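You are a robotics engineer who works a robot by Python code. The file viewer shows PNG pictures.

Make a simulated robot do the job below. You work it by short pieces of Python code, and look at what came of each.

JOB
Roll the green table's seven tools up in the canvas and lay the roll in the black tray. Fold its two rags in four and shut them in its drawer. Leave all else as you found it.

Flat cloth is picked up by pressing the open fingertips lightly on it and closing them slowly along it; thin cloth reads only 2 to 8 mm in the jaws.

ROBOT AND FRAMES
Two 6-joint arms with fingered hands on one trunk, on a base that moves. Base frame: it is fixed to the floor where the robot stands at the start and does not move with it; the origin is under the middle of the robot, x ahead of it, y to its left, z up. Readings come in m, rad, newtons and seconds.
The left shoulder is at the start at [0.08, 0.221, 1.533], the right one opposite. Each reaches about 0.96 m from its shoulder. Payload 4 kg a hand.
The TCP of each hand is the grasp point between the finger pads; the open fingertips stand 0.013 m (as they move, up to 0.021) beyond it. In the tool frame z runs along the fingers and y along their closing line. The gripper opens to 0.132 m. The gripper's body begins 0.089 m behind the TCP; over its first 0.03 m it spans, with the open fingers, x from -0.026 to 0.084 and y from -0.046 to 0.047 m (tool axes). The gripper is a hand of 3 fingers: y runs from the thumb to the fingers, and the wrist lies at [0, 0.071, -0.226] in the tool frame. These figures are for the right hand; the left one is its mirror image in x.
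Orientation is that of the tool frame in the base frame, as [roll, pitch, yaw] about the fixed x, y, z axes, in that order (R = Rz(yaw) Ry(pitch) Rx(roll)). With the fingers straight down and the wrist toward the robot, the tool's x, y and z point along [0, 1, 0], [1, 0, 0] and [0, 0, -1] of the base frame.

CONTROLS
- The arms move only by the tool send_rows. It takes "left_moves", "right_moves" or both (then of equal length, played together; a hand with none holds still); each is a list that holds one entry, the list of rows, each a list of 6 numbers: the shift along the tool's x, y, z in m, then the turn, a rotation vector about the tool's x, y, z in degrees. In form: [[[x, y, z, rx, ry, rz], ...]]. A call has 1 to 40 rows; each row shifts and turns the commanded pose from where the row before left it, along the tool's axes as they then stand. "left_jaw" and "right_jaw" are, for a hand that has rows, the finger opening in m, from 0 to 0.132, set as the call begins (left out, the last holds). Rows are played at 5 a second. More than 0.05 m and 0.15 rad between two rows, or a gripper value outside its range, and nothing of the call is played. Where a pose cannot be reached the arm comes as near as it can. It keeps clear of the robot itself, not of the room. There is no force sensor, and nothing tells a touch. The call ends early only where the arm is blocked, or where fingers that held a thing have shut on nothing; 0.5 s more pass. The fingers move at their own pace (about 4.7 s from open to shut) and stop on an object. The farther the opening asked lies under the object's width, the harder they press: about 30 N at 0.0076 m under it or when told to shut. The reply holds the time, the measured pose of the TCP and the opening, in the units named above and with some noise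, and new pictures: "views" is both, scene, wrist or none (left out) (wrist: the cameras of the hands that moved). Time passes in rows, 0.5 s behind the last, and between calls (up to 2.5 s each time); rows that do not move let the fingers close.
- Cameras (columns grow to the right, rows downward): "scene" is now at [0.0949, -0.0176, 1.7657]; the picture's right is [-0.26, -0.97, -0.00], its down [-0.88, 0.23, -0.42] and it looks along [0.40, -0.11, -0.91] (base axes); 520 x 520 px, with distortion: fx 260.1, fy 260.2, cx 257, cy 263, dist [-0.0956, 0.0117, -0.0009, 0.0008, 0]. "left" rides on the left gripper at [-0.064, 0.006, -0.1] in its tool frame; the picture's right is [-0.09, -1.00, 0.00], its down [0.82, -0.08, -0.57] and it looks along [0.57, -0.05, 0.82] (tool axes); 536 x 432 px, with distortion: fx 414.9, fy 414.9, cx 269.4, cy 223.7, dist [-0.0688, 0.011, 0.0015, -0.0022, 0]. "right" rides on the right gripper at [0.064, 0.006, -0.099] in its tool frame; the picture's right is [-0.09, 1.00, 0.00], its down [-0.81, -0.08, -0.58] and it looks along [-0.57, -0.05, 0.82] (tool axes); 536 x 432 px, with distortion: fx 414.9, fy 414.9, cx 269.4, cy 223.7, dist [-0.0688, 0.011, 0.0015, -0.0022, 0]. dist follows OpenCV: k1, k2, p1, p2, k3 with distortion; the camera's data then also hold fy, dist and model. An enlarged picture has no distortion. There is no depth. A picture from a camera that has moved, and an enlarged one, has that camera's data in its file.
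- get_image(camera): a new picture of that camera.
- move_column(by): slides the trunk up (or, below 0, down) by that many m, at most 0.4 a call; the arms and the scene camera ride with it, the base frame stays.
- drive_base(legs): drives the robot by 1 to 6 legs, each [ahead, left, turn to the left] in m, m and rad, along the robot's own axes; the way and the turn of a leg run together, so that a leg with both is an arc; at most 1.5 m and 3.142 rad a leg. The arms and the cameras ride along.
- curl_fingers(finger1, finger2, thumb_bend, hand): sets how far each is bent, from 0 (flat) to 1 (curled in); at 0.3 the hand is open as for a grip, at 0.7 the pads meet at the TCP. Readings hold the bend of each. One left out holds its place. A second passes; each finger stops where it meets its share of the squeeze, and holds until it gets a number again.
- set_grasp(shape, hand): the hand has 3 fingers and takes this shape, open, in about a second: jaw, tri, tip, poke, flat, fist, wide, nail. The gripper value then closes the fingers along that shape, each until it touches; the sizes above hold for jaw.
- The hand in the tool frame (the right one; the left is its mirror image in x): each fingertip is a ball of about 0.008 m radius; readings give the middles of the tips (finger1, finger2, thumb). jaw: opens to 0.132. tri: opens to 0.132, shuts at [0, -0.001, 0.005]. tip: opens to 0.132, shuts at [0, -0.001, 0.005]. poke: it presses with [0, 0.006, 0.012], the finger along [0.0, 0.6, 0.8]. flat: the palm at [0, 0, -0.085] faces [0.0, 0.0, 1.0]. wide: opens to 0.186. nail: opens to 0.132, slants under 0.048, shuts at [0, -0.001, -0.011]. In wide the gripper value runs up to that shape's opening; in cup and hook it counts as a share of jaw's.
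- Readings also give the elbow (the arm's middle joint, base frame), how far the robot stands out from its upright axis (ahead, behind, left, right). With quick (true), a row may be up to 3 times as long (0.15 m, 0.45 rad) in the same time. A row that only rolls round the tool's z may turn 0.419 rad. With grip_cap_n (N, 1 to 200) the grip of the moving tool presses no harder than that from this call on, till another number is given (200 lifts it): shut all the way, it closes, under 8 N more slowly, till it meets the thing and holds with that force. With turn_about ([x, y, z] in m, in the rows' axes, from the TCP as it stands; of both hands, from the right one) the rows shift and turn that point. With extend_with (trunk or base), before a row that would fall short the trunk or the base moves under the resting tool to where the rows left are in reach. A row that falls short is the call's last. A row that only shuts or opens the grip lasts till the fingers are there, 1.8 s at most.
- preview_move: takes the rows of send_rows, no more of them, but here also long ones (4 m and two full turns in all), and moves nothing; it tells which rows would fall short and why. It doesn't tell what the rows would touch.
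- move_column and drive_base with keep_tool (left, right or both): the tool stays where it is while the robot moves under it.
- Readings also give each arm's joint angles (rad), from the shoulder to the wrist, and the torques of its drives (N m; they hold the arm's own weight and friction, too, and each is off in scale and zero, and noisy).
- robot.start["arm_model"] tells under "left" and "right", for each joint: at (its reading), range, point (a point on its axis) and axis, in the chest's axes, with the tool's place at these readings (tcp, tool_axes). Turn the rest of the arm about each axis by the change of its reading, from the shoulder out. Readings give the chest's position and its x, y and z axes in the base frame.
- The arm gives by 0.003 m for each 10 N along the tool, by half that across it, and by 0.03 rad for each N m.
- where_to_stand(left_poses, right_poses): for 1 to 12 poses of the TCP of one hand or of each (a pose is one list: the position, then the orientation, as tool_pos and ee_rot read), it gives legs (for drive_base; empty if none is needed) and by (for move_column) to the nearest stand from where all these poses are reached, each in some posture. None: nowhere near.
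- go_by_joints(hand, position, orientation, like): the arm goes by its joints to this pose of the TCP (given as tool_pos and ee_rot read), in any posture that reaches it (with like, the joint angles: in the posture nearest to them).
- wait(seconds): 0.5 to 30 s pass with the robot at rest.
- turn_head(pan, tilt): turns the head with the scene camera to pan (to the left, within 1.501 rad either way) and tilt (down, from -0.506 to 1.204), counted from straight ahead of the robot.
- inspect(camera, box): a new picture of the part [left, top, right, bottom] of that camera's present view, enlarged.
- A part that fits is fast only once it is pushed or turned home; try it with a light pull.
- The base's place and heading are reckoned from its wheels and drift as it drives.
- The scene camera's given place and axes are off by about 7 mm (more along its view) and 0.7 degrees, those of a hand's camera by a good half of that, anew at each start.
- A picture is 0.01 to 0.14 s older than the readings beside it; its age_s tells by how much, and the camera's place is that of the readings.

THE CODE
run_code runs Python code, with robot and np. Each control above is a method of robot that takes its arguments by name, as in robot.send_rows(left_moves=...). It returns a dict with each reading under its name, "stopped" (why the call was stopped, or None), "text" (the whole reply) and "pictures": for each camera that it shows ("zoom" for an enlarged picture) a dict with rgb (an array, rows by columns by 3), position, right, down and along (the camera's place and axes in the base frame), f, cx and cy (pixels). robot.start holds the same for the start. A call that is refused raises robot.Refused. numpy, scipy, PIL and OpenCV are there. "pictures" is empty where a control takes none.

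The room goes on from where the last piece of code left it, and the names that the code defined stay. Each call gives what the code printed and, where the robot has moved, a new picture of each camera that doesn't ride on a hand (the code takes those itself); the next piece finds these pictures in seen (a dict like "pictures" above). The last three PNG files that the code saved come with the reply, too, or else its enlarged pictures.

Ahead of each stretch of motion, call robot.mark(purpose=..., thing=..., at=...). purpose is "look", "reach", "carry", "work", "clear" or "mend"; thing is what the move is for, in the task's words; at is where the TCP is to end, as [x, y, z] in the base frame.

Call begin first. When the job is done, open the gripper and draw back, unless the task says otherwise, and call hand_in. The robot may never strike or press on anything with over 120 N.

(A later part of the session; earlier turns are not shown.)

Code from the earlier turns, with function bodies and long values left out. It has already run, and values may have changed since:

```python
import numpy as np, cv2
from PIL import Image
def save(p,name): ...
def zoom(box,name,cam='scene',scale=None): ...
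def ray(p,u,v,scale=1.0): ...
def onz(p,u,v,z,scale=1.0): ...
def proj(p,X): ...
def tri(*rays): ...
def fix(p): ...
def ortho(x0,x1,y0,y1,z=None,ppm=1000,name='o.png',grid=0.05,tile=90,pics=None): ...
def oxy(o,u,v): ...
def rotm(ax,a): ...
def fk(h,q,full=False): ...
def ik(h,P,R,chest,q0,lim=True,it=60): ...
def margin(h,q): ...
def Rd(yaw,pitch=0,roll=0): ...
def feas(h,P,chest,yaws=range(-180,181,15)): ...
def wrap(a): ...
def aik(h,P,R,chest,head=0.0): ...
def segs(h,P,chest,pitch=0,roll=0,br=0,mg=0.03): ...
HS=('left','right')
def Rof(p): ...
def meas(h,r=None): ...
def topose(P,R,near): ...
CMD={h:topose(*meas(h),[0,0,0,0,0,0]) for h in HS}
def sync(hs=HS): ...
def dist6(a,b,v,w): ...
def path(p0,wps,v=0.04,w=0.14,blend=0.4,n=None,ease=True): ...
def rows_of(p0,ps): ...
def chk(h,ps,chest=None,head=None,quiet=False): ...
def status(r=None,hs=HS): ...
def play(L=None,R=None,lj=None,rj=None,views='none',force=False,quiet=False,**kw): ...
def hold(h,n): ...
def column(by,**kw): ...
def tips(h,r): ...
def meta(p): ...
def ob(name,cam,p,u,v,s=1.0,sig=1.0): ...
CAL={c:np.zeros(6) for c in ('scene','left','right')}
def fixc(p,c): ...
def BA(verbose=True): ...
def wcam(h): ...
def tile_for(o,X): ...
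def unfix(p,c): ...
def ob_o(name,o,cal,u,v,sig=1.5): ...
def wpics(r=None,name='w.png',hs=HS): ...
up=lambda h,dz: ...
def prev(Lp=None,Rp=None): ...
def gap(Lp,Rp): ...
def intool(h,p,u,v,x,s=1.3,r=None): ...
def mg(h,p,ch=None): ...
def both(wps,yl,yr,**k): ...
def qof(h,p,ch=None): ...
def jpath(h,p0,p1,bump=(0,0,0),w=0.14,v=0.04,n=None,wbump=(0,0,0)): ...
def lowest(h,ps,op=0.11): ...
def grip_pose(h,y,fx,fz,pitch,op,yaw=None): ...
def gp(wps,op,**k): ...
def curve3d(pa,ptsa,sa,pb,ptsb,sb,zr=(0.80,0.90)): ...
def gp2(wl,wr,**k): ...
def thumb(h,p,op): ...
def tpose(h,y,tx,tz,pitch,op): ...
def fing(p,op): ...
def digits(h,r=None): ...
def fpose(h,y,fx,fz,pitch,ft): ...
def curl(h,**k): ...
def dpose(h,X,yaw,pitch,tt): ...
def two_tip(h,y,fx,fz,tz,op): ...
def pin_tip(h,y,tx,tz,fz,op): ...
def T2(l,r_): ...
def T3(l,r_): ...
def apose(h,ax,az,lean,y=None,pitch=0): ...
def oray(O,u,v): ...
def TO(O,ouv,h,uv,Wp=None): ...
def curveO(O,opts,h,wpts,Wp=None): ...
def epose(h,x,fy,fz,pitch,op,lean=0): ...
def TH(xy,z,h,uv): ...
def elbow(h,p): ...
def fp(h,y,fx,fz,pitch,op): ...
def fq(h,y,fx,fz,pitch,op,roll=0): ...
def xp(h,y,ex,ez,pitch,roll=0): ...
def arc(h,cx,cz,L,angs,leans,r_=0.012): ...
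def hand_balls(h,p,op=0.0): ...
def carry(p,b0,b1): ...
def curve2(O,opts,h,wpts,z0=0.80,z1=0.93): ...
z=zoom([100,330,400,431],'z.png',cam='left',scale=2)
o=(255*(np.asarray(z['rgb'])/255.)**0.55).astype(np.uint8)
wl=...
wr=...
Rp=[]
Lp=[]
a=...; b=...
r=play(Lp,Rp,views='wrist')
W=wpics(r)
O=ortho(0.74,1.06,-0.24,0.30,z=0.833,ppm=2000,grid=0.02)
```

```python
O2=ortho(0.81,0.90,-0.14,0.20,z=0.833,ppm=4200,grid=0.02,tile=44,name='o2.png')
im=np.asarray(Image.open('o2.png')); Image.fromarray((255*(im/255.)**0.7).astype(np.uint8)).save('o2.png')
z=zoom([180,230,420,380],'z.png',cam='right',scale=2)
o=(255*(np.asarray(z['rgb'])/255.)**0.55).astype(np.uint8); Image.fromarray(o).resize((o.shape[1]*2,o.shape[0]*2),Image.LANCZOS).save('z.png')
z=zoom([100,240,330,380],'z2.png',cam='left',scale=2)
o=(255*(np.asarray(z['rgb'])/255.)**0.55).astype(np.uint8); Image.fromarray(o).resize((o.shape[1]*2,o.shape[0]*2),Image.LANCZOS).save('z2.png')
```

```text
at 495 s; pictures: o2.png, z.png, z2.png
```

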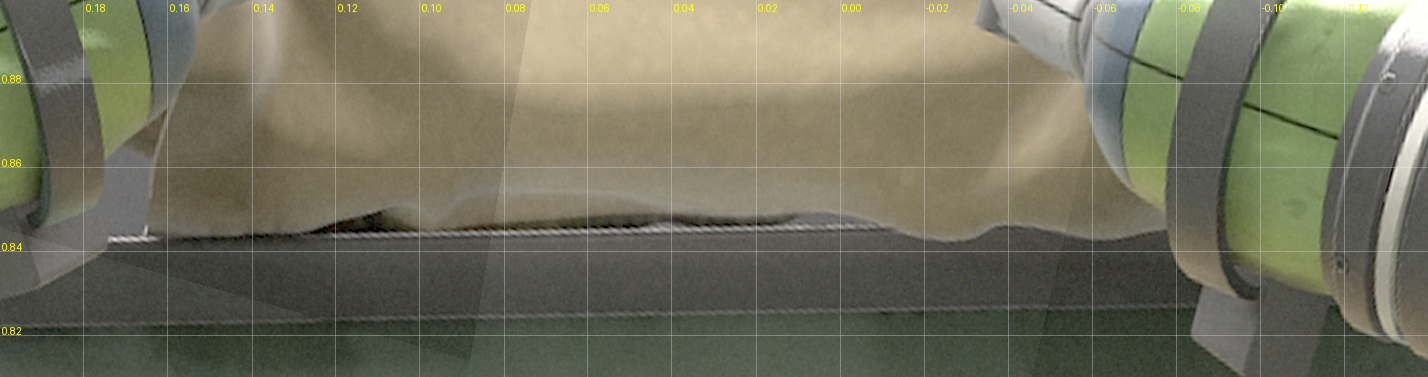

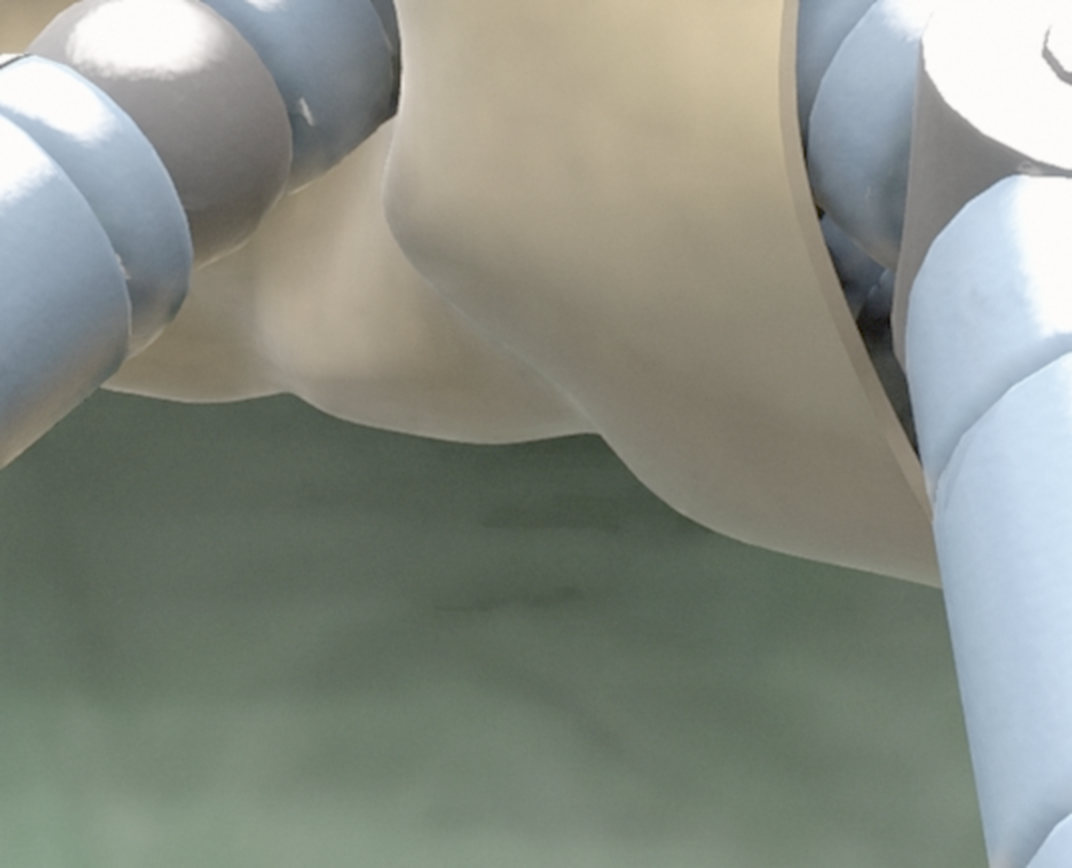

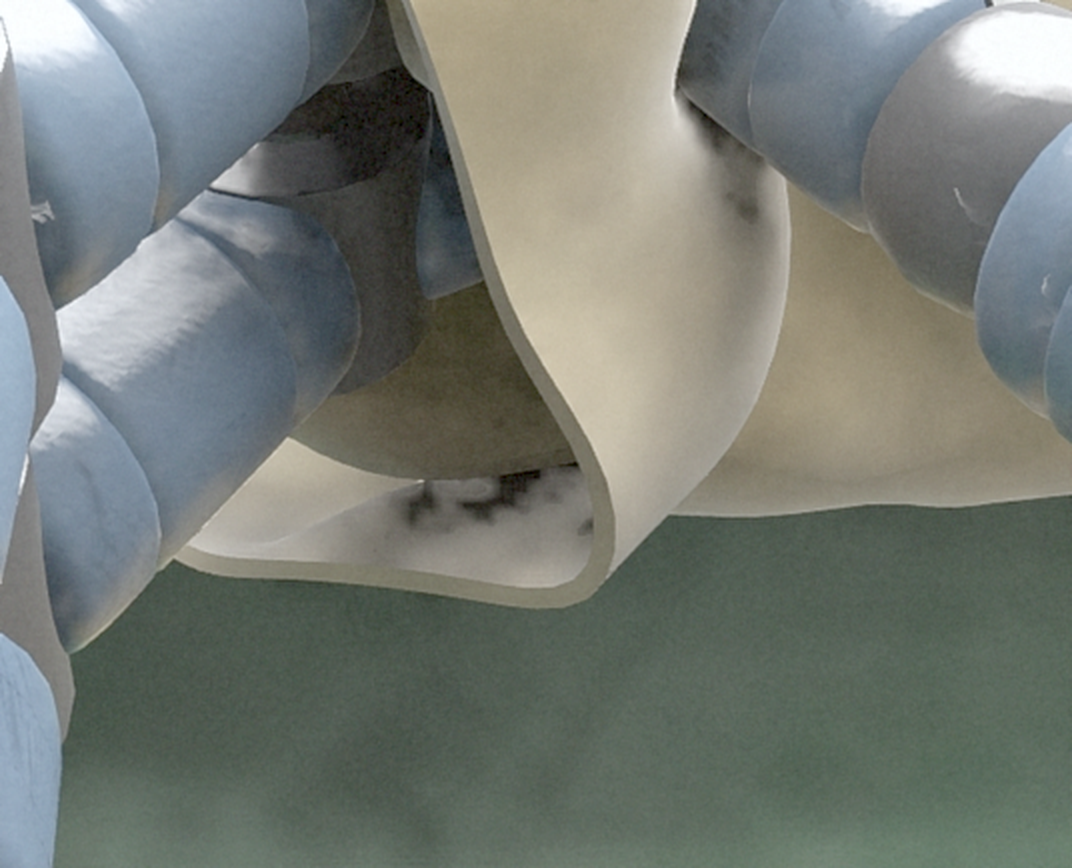

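```python
def sync_path(wl,wr,ns):
    Lp=[];Rp=[];a,b=CMD['left'],CMD['right']
    for l_,r_,n in zip(wl,wr,ns):
        l_=np.array(l_,float);r_=np.array(r_,float)
        for t in np.arange(1,n+1)/n: Lp.append(a+(l_-a)*t); Rp.append(b+(r_-b)*t)
        a,b=l_,r_
    return Lp,Rp
wl=[(0.880,0.137,0.891,90,24,-42),(0.879,0.137,0.889,90,24,-42),(0.866,0.137,0.888,90,24,-42)]
wr=[(0.891,-0.0625,0.879,-90,24,42),(0.891,-0.0625,0.867,-90,24,42),(0.866,-0.063,0.867,-90,24,42)]
Lp,Rp=sync_path(wl,wr,(3,2,4))
for h,P in (('left',Lp),('right',Rp)):
    print(min((np.hypot(X[:,0]-0.843,X[:,2]-0.832)-R_).min() for X,R_ in (hand_balls(h,p) for p in P)))
assert prev(Lp,Rp); r=play(Lp,Rp,views='wrist'); W=wpics(r); O=ortho(0.74,1.06,-0.24,0.30,z=0.833,ppm=2000,grid=0.02)
O2=ortho(0.81,0.90,-0.14,0.20,z=0.833,ppm=4200,grid=0.02,tile=44,name='o2.png')
im=np.asarray(Image.open('o2.png')); Image.fromarray((255*(im/255.)**0.7).astype(np.uint8)).save('o2.png')
```

```text
0.034855467055570286
0.014246158715319996
  left: pos [0.8661 0.1334 0.888 ] err mm [ 0.1 -3.6  0. ] deg [-0.2  0.3 -0.1] width 0.0 bend [0.69, 0.7, 0.71]
  right: pos [ 0.8652 -0.0627  0.8664] err mm [-0.8  0.3 -0.6] deg [0.  0.1 0.2] width 0.0 bend [0.7, 0.7, 0.7]
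  t 497.8 stopped None chest [0.235, -0.0017, 1.4167]
at 498 s; pictures: scene, w.png, o.png, o2.png
```

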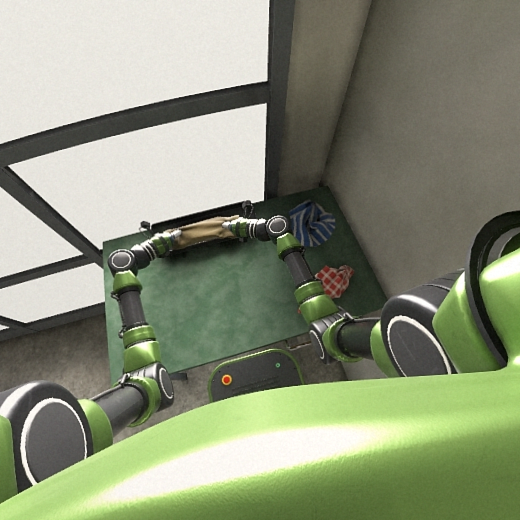

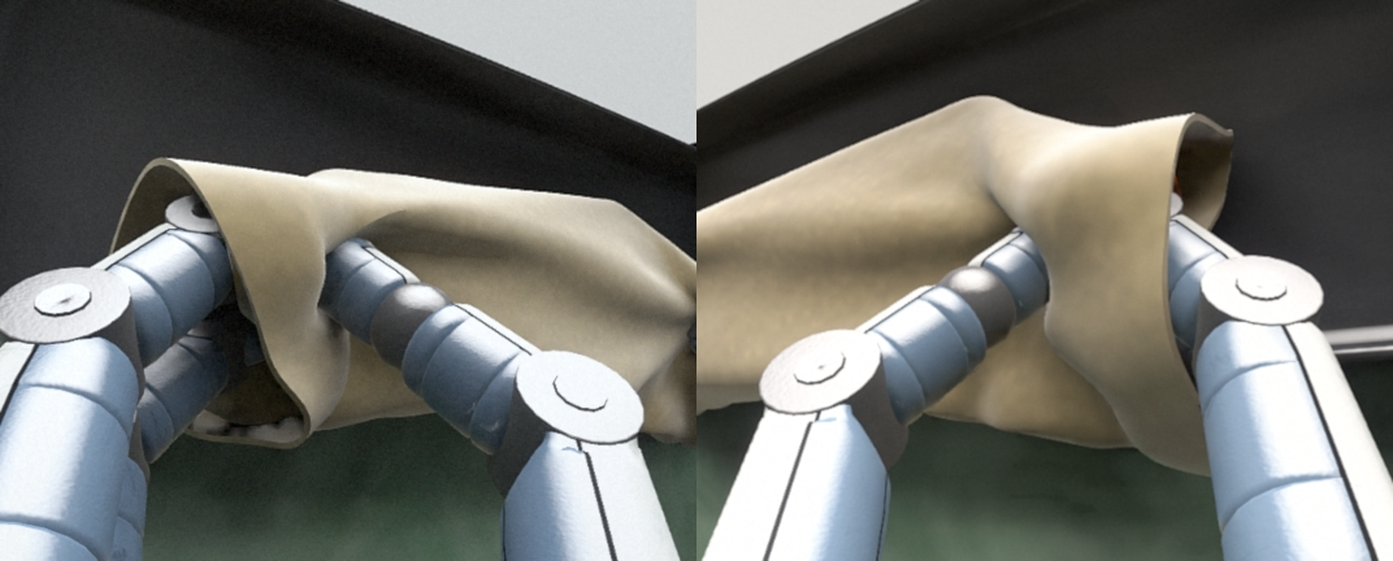

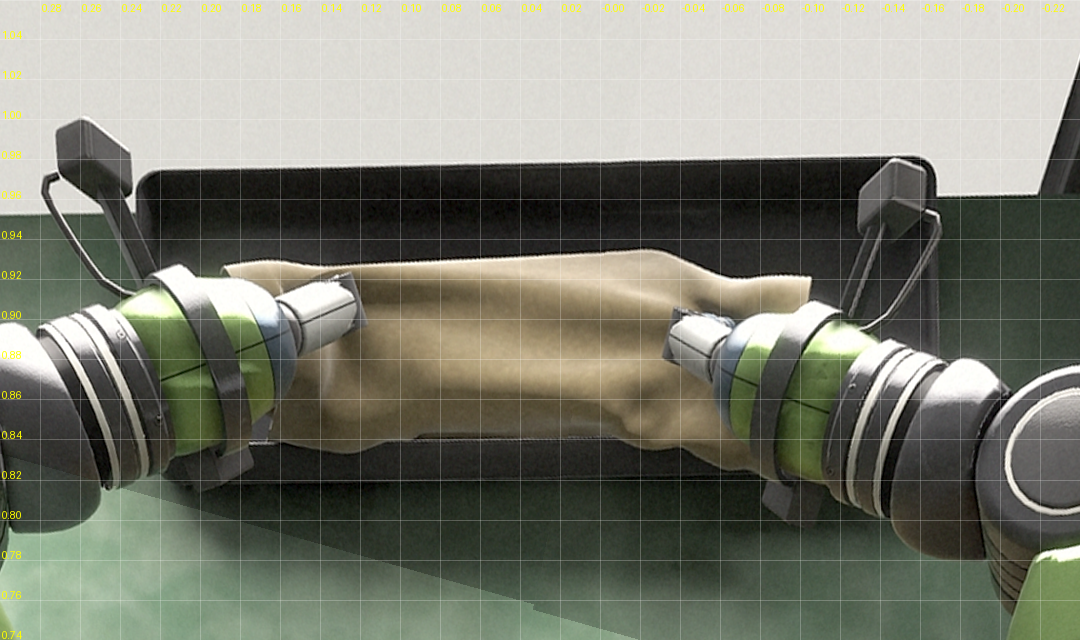

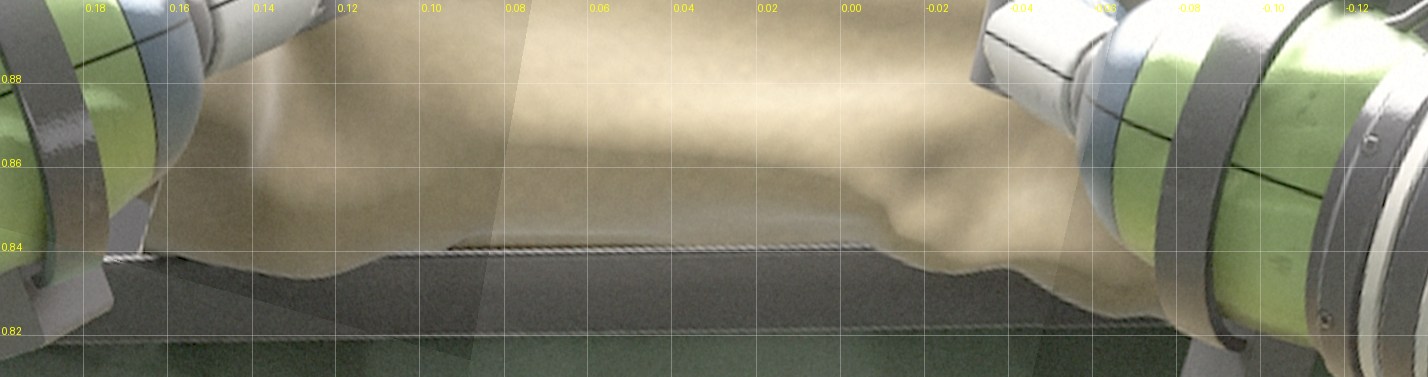

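```python
wl=[(0.872,0.135,0.888,90,24,-42),(0.873,0.135,0.887,90,24,-42),(0.868,0.136,0.887,90,24,-42)]
wr=[(0.912,-0.060,0.874,-90,24,46),(0.910,-0.060,0.861,-90,24,48),(0.868,-0.063,0.864,-90,24,46)]
Lp,Rp=sync_path(wl,wr,(4,3,6))
for h,P in (('left',Lp),('right',Rp)):
    print(min((np.hypot(X[:,0]-0.840,X[:,2]-0.832)-R_).min() for X,R_ in (hand_balls(h,p) for p in P)))
assert prev(Lp,Rp); r=play(Lp,Rp,views='wrist'); W=wpics(r); O=ortho(0.74,1.06,-0.24,0.30,z=0.833,ppm=2000,grid=0.02)
O2=ortho(0.81,0.90,-0.14,0.20,z=0.833,ppm=4200,grid=0.02,tile=44,name='o2.png')
im=np.asarray(Image.open('o2.png')); Image.fromarray((255*(im/255.)**0.7).astype(np.uint8)).save('o2.png')
```

```text
0.03486055303533708
0.012355649763748318
  left: pos [0.8683 0.1327 0.886 ] err mm [ 0.3 -3.3 -1. ] deg [-0.2  0.3 -0.1] width 0.0 bend [0.69, 0.7, 0.71]
  right: pos [ 0.8674 -0.0627  0.8627] err mm [-0.6  0.3 -1.3] deg [-0.2 -0.1  0.1] width 0.0 bend [0.7, 0.7, 0.7]
  t 501.2 stopped None chest [0.235, -0.0017, 1.4167]
at 502 s; pictures: scene, w.png, o.png, o2.png
```

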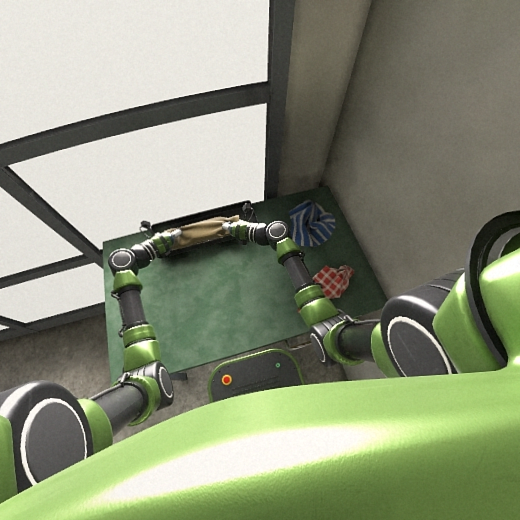

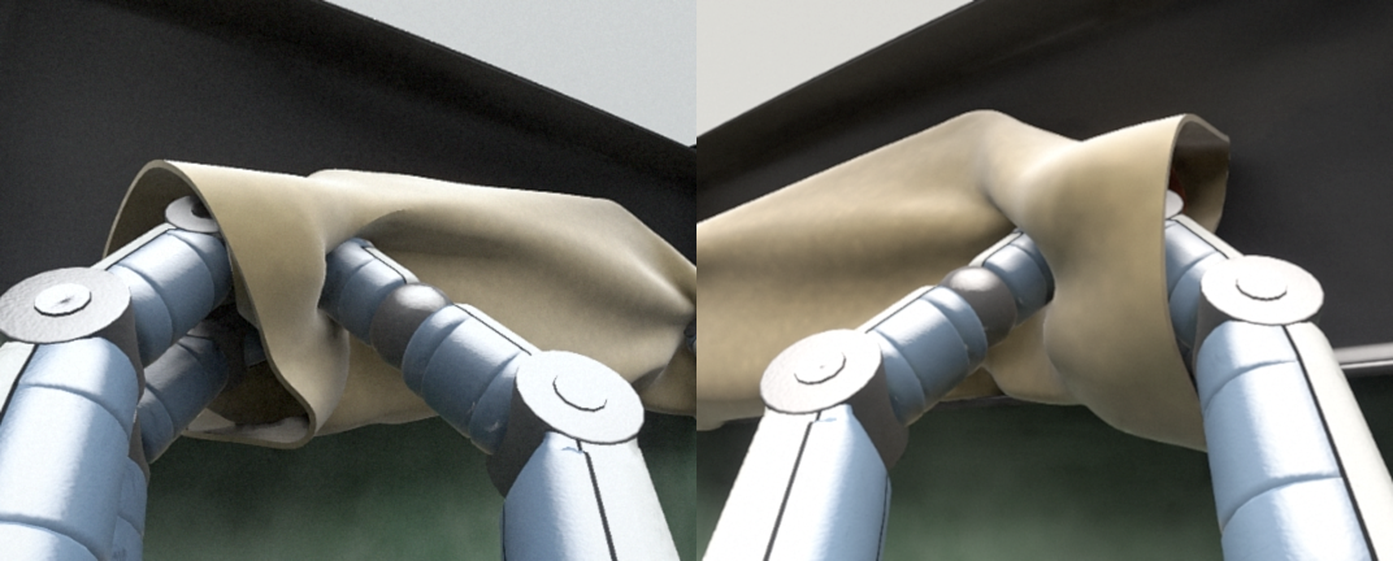

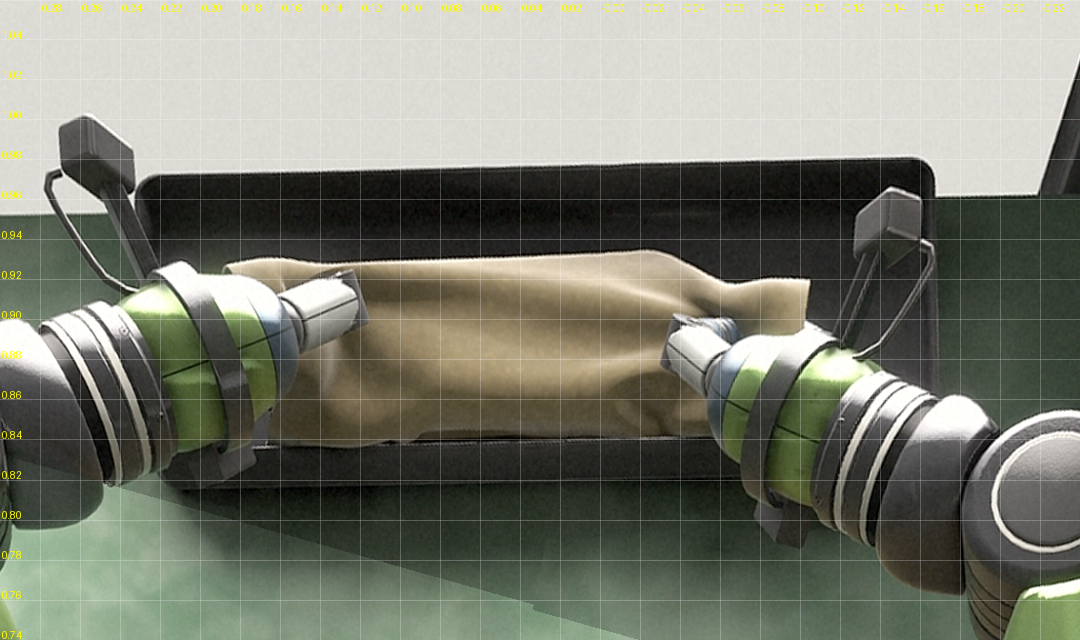

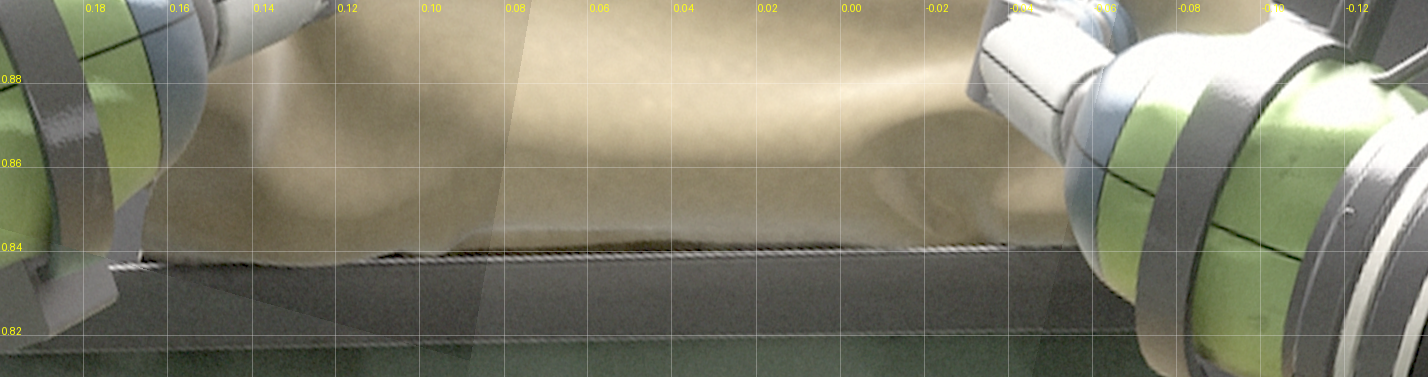

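```python
wl=[(0.884,0.136,0.896,90,24,-42),(0.928,0.137,0.896,90,24,-44),(0.922,0.137,0.867,90,24,-44),(0.900,0.137,0.853,90,24,-40),(0.879,0.137,0.847,90,24,-34)]
wr=[(0.881,-0.0635,0.872,-90,24,46),(0.916,-0.064,0.874,-90,24,46),(0.913,-0.0645,0.860,-90,24,45),(0.894,-0.065,0.850,-90,24,40),(0.876,-0.065,0.846,-90,24,34)]
Lp,Rp=sync_path(wl,wr,(1,2,2,3,4))
for h,P,xr in (('left',Lp,0.836),('right',Rp,0.841)):
    print(min((np.hypot(X[:,0]-xr,X[:,2]-0.832)-R_).min() for X,R_ in (hand_balls(h,p) for p in P)))
assert prev(Lp,Rp); r=play(Lp,Rp,views='wrist'); W=wpics(r); O=ortho(0.74,1.06,-0.24,0.30,z=0.833,ppm=2000,grid=0.02)
O2=ortho(0.81,0.93,-0.14,0.20,z=0.833,ppm=4200,grid=0.02,tile=44,name='o2.png')
im=np.asarray(Image.open('o2.png')); Image.fromarray((255*(im/255.)**0.7).astype(np.uint8)).save('o2.png')
```

```text
0.010697633778967547
0.006496596809774003
  left: pos [0.8783 0.1333 0.8463] err mm [-0.7 -3.7 -0.7] deg [-0.1  0.3  0.1] width 0.0 bend [0.69, 0.7, 0.71]
  right: pos [ 0.8755 -0.0651  0.8461] err mm [-0.5 -0.1  0.1] deg [ 0.1 -0.3  0.2] width 0.0 bend [0.7, 0.7, 0.7]
  t 504.5 stopped None chest [0.2351, -0.0017, 1.4168]
at 505 s; pictures: scene, w.png, o.png, o2.png
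```

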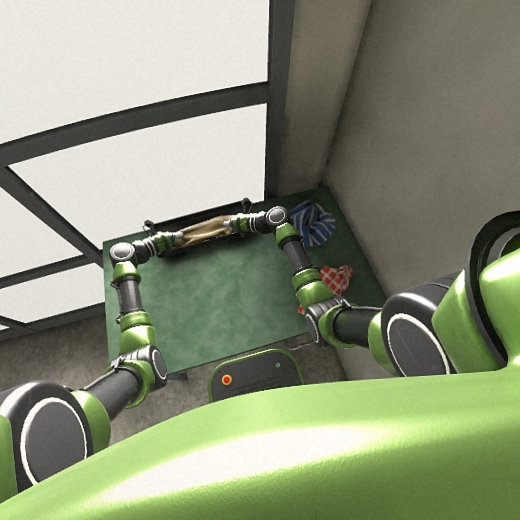

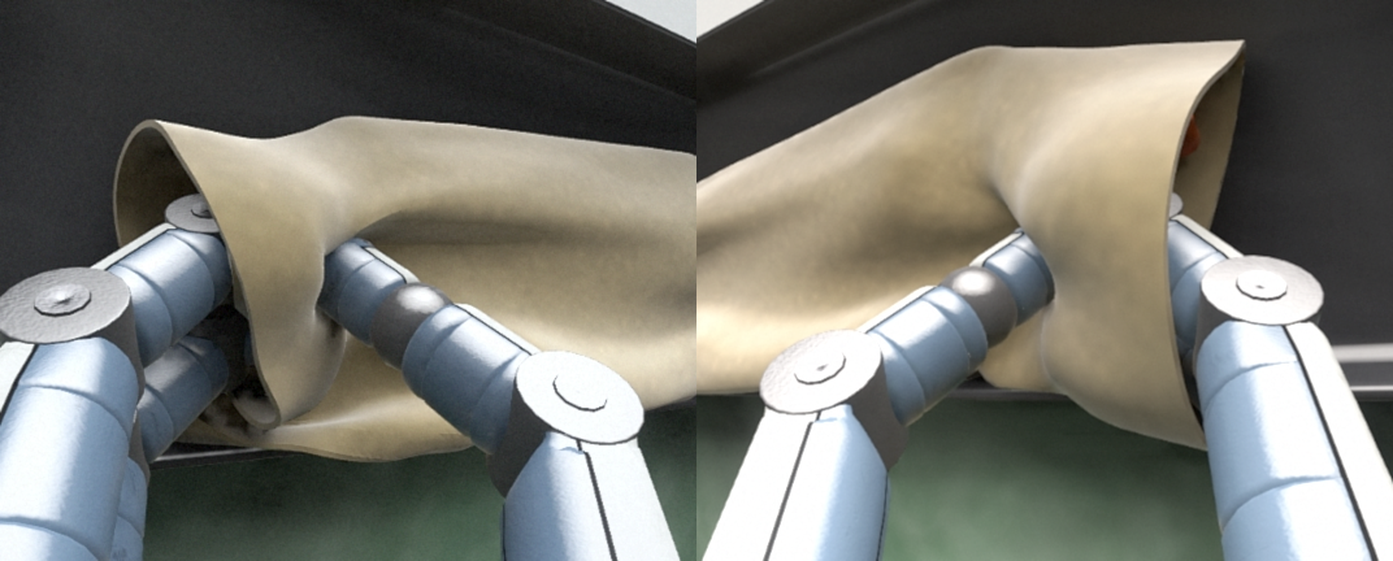

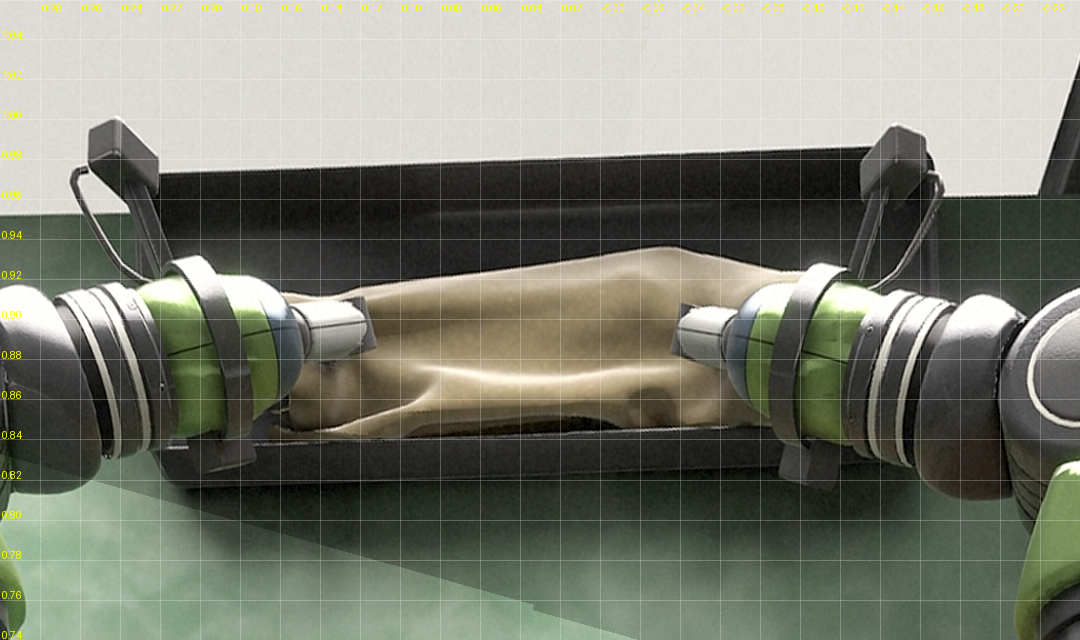

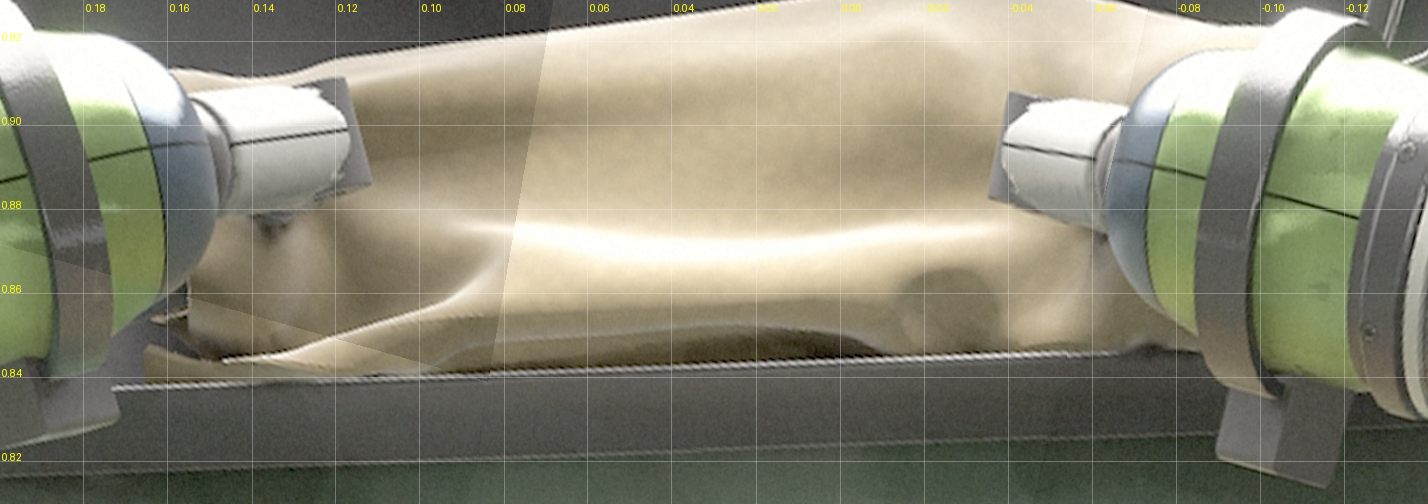

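```python
def zz(box,cam,name,g=0.5,sc=2):
    z=robot.inspect(camera=cam,box=box)['pictures']['zoom']; o=(255*(np.asarray(z['rgb'])/255.)**g).astype(np.uint8)
    Image.fromarray(o).resize((o.shape[1]*sc,o.shape[0]*sc),Image.LANCZOS).save(name); return fixc(z,CAL[cam]) if cam in HS else fix(z)
Z1=zz([100,230,380,400],'left','z.png'); Z2=zz([180,230,430,380],'right','z2.png')
s=zz([150,195,260,270],'scene','z3.png',0.6)
```

```text
at 505 s; pictures: z.png, z2.png, z3.png
```

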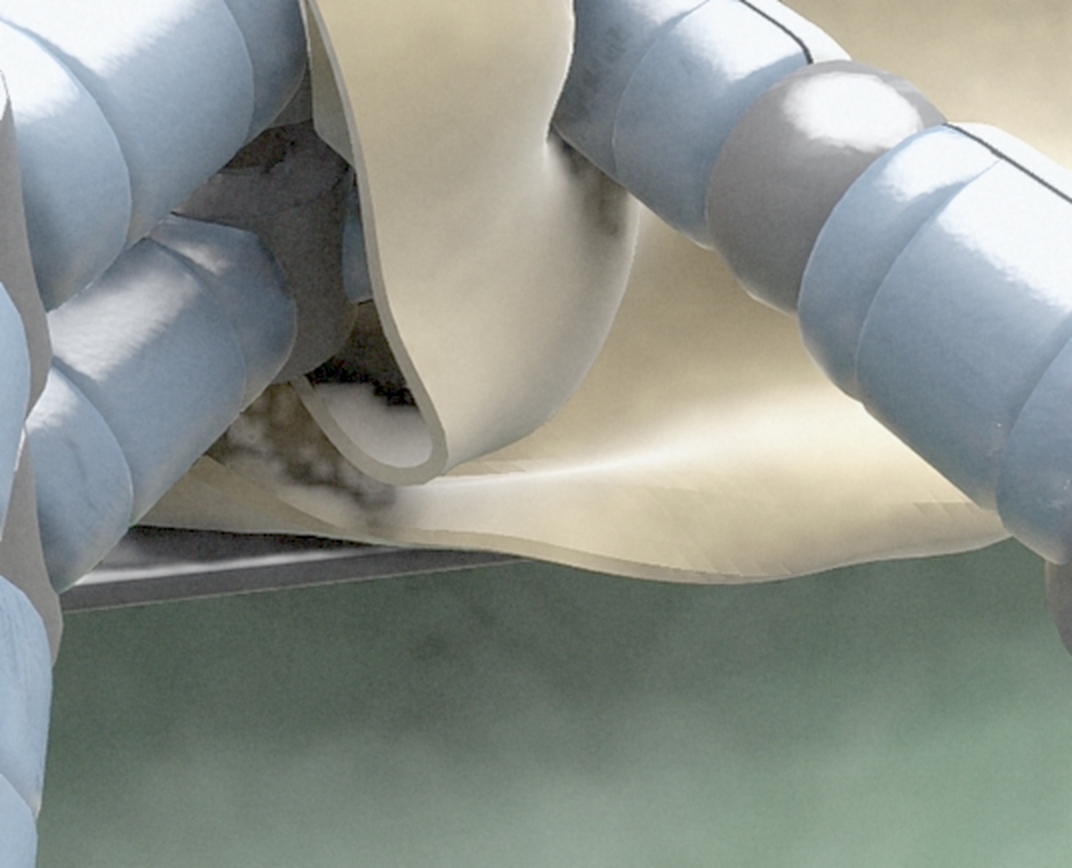

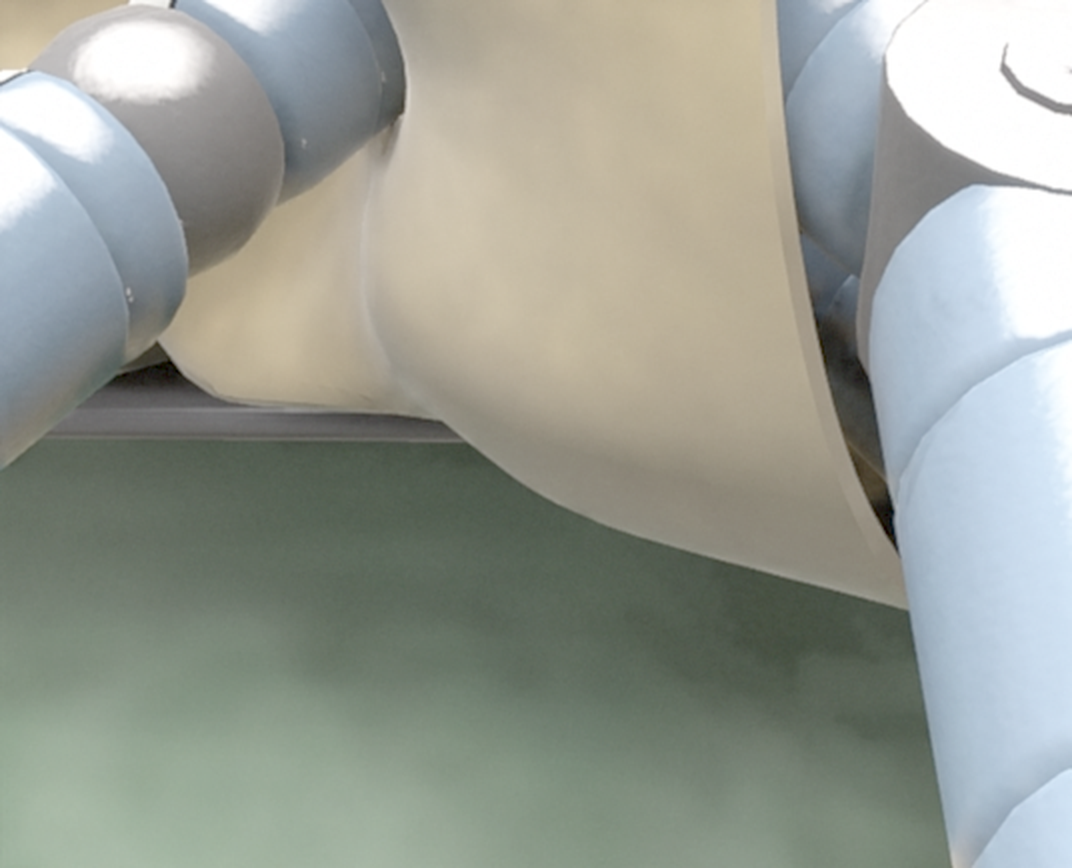

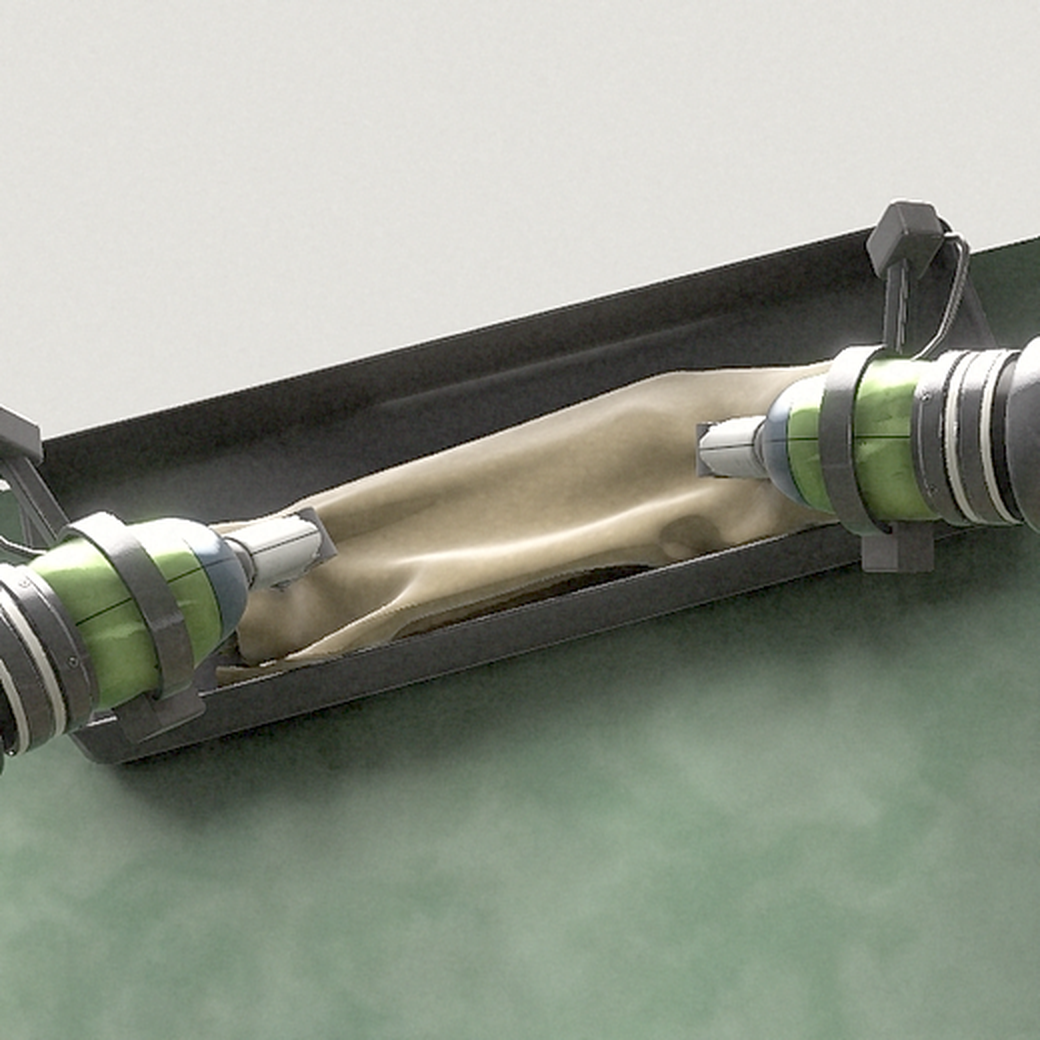

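```python
wl=[(0.874,0.137,0.866,90,24,-36),(0.870,0.137,0.880,90,24,-38),(0.872,0.137,0.868,90,24,-36),(0.896,0.137,0.858,90,24,-31),(0.917,0.136,0.845,90,25,-26)]
wr=[(0.872,-0.065,0.858,-90,24,36),(0.868,-0.065,0.866,-90,24,38),(0.870,-0.065,0.861,-90,24,36),(0.888,-0.065,0.855,-90,24,31),(0.904,-0.065,0.846,-90,25,26)]
Lp,Rp=sync_path(wl,wr,(2,2,2,3,4))
print(max((X[:,0]+R_).max() for X,R_ in (hand_balls('left',p) for p in Lp)))
assert prev(Lp,Rp); r=play(Lp,Rp,views='wrist'); W=wpics(r); O=ortho(0.74,1.06,-0.24,0.30,z=0.833,ppm=2000,grid=0.02)
s=zz([150,195,260,270],'scene','z3.png',0.6)
```

```text
0.9560890247354903
  left: pos [0.9162 0.1331 0.8447] err mm [-0.8 -2.9 -0.3] deg [-0.1  0.2  0.1] width 0.0 bend [0.69, 0.7, 0.71]
  right: pos [ 0.903  -0.065   0.8469] err mm [-1.   0.   0.9] deg [ 0.2 -0.3  0.3] width 0.0 bend [0.7, 0.7, 0.7]
  t 507.9 stopped None chest [0.2353, -0.0016, 1.4168]
at 508 s; pictures: scene, w.png, o.png, z3.png
```

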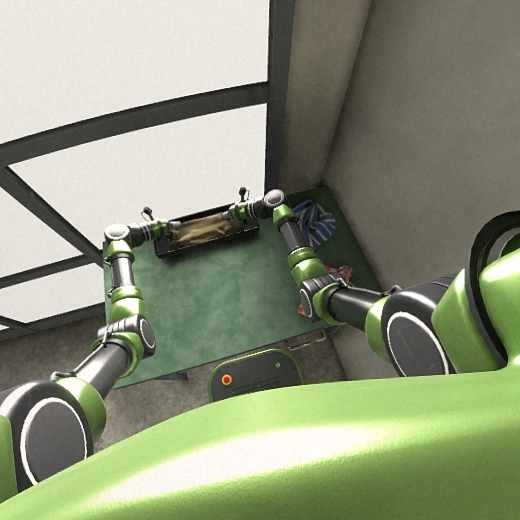

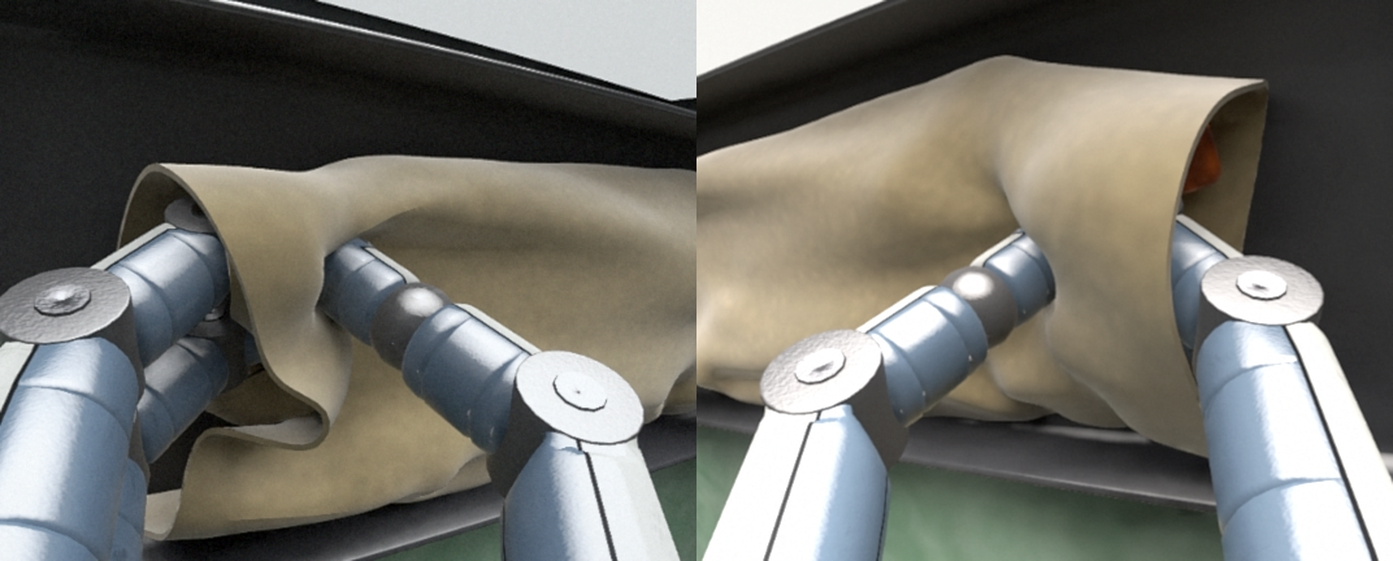

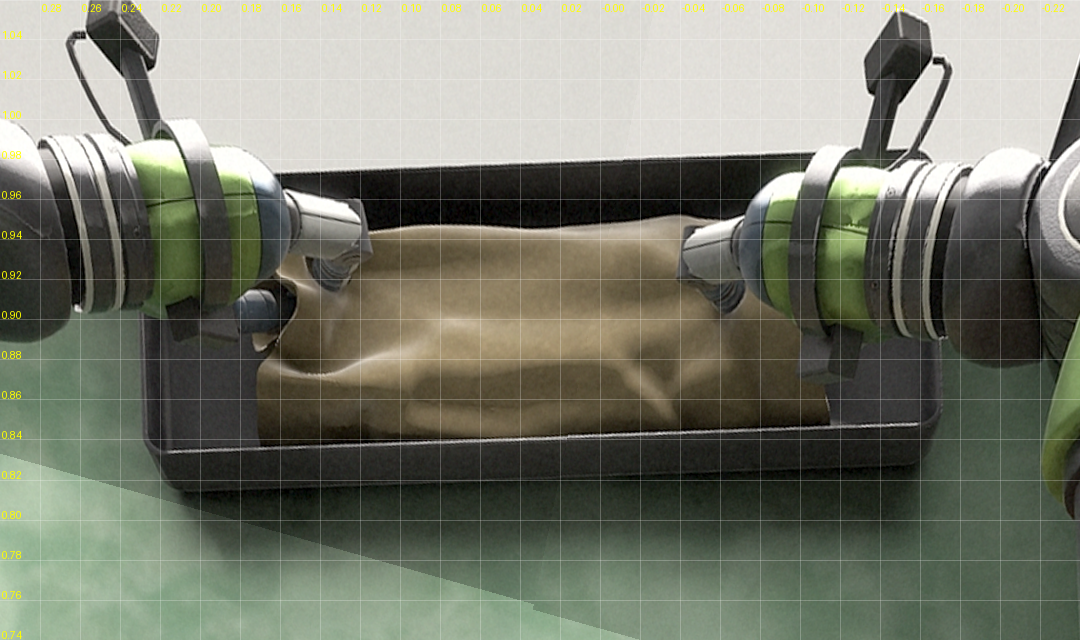

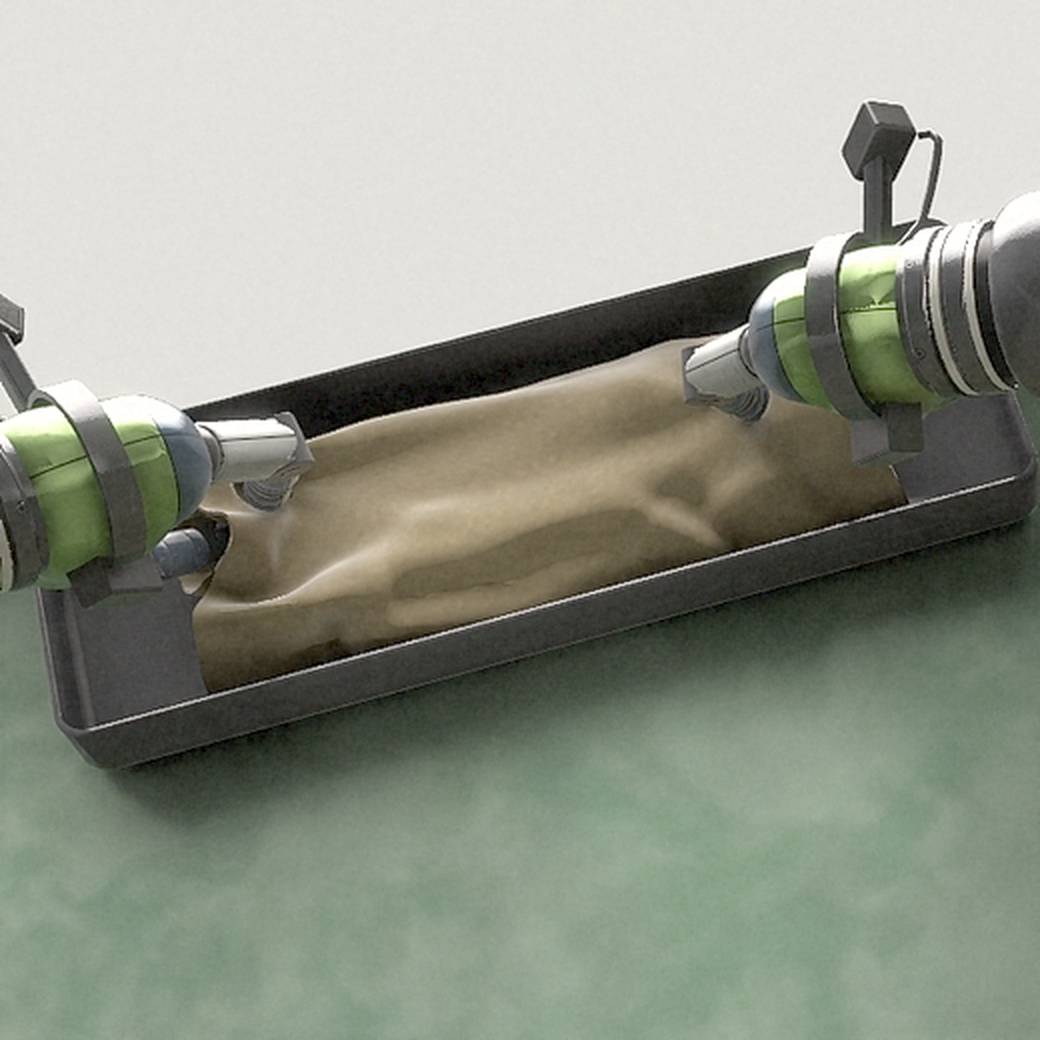

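```python
wl=[(0.935,0.136,0.846,90,25,-28),(0.949,0.136,0.840,90,25,-30)]
wr=[(0.926,-0.065,0.850,-90,25,28),(0.946,-0.065,0.846,-90,25,30)]
Lp,Rp=sync_path(wl,wr,(3,4))
for h,P,xr in (('left',Lp,0.972),('right',Rp,0.979)):
    print(max((X[:,0]+R_).max() for X,R_ in (hand_balls(h,p) for p in P)),min((np.hypot(X[:,0]-xr,np.maximum(X[:,2]-0.832,0))-R_).min() for X,R_ in (hand_balls(h,p) for p in P)))
assert prev(Lp,Rp); r=play(Lp,Rp,views='wrist'); W=wpics(r); O=ortho(0.74,1.06,-0.24,0.30,z=0.833,ppm=2000,grid=0.02)
s=zz([150,195,260,270],'scene','z3.png',0.6)
```

```text
0.9793897274573419 0.003822551496397651
0.9763897274573419 0.015484384183600767
  left: pos [0.9477 0.133  0.8396] err mm [-1.3 -3.  -0.4] deg [-0.1  0.3 -0. ] width 0.0 bend [0.69, 0.7, 0.71]
  right: pos [ 0.9446 -0.0647  0.8465] err mm [-1.4  0.3  0.5] deg [0.1 0.1 0.3] width 0.0 bend [0.7, 0.7, 0.7]
  t 509.9 stopped None chest [0.2351, -0.0016, 1.4168]
at 510 s; pictures: scene, w.png, o.png, z3.png
```

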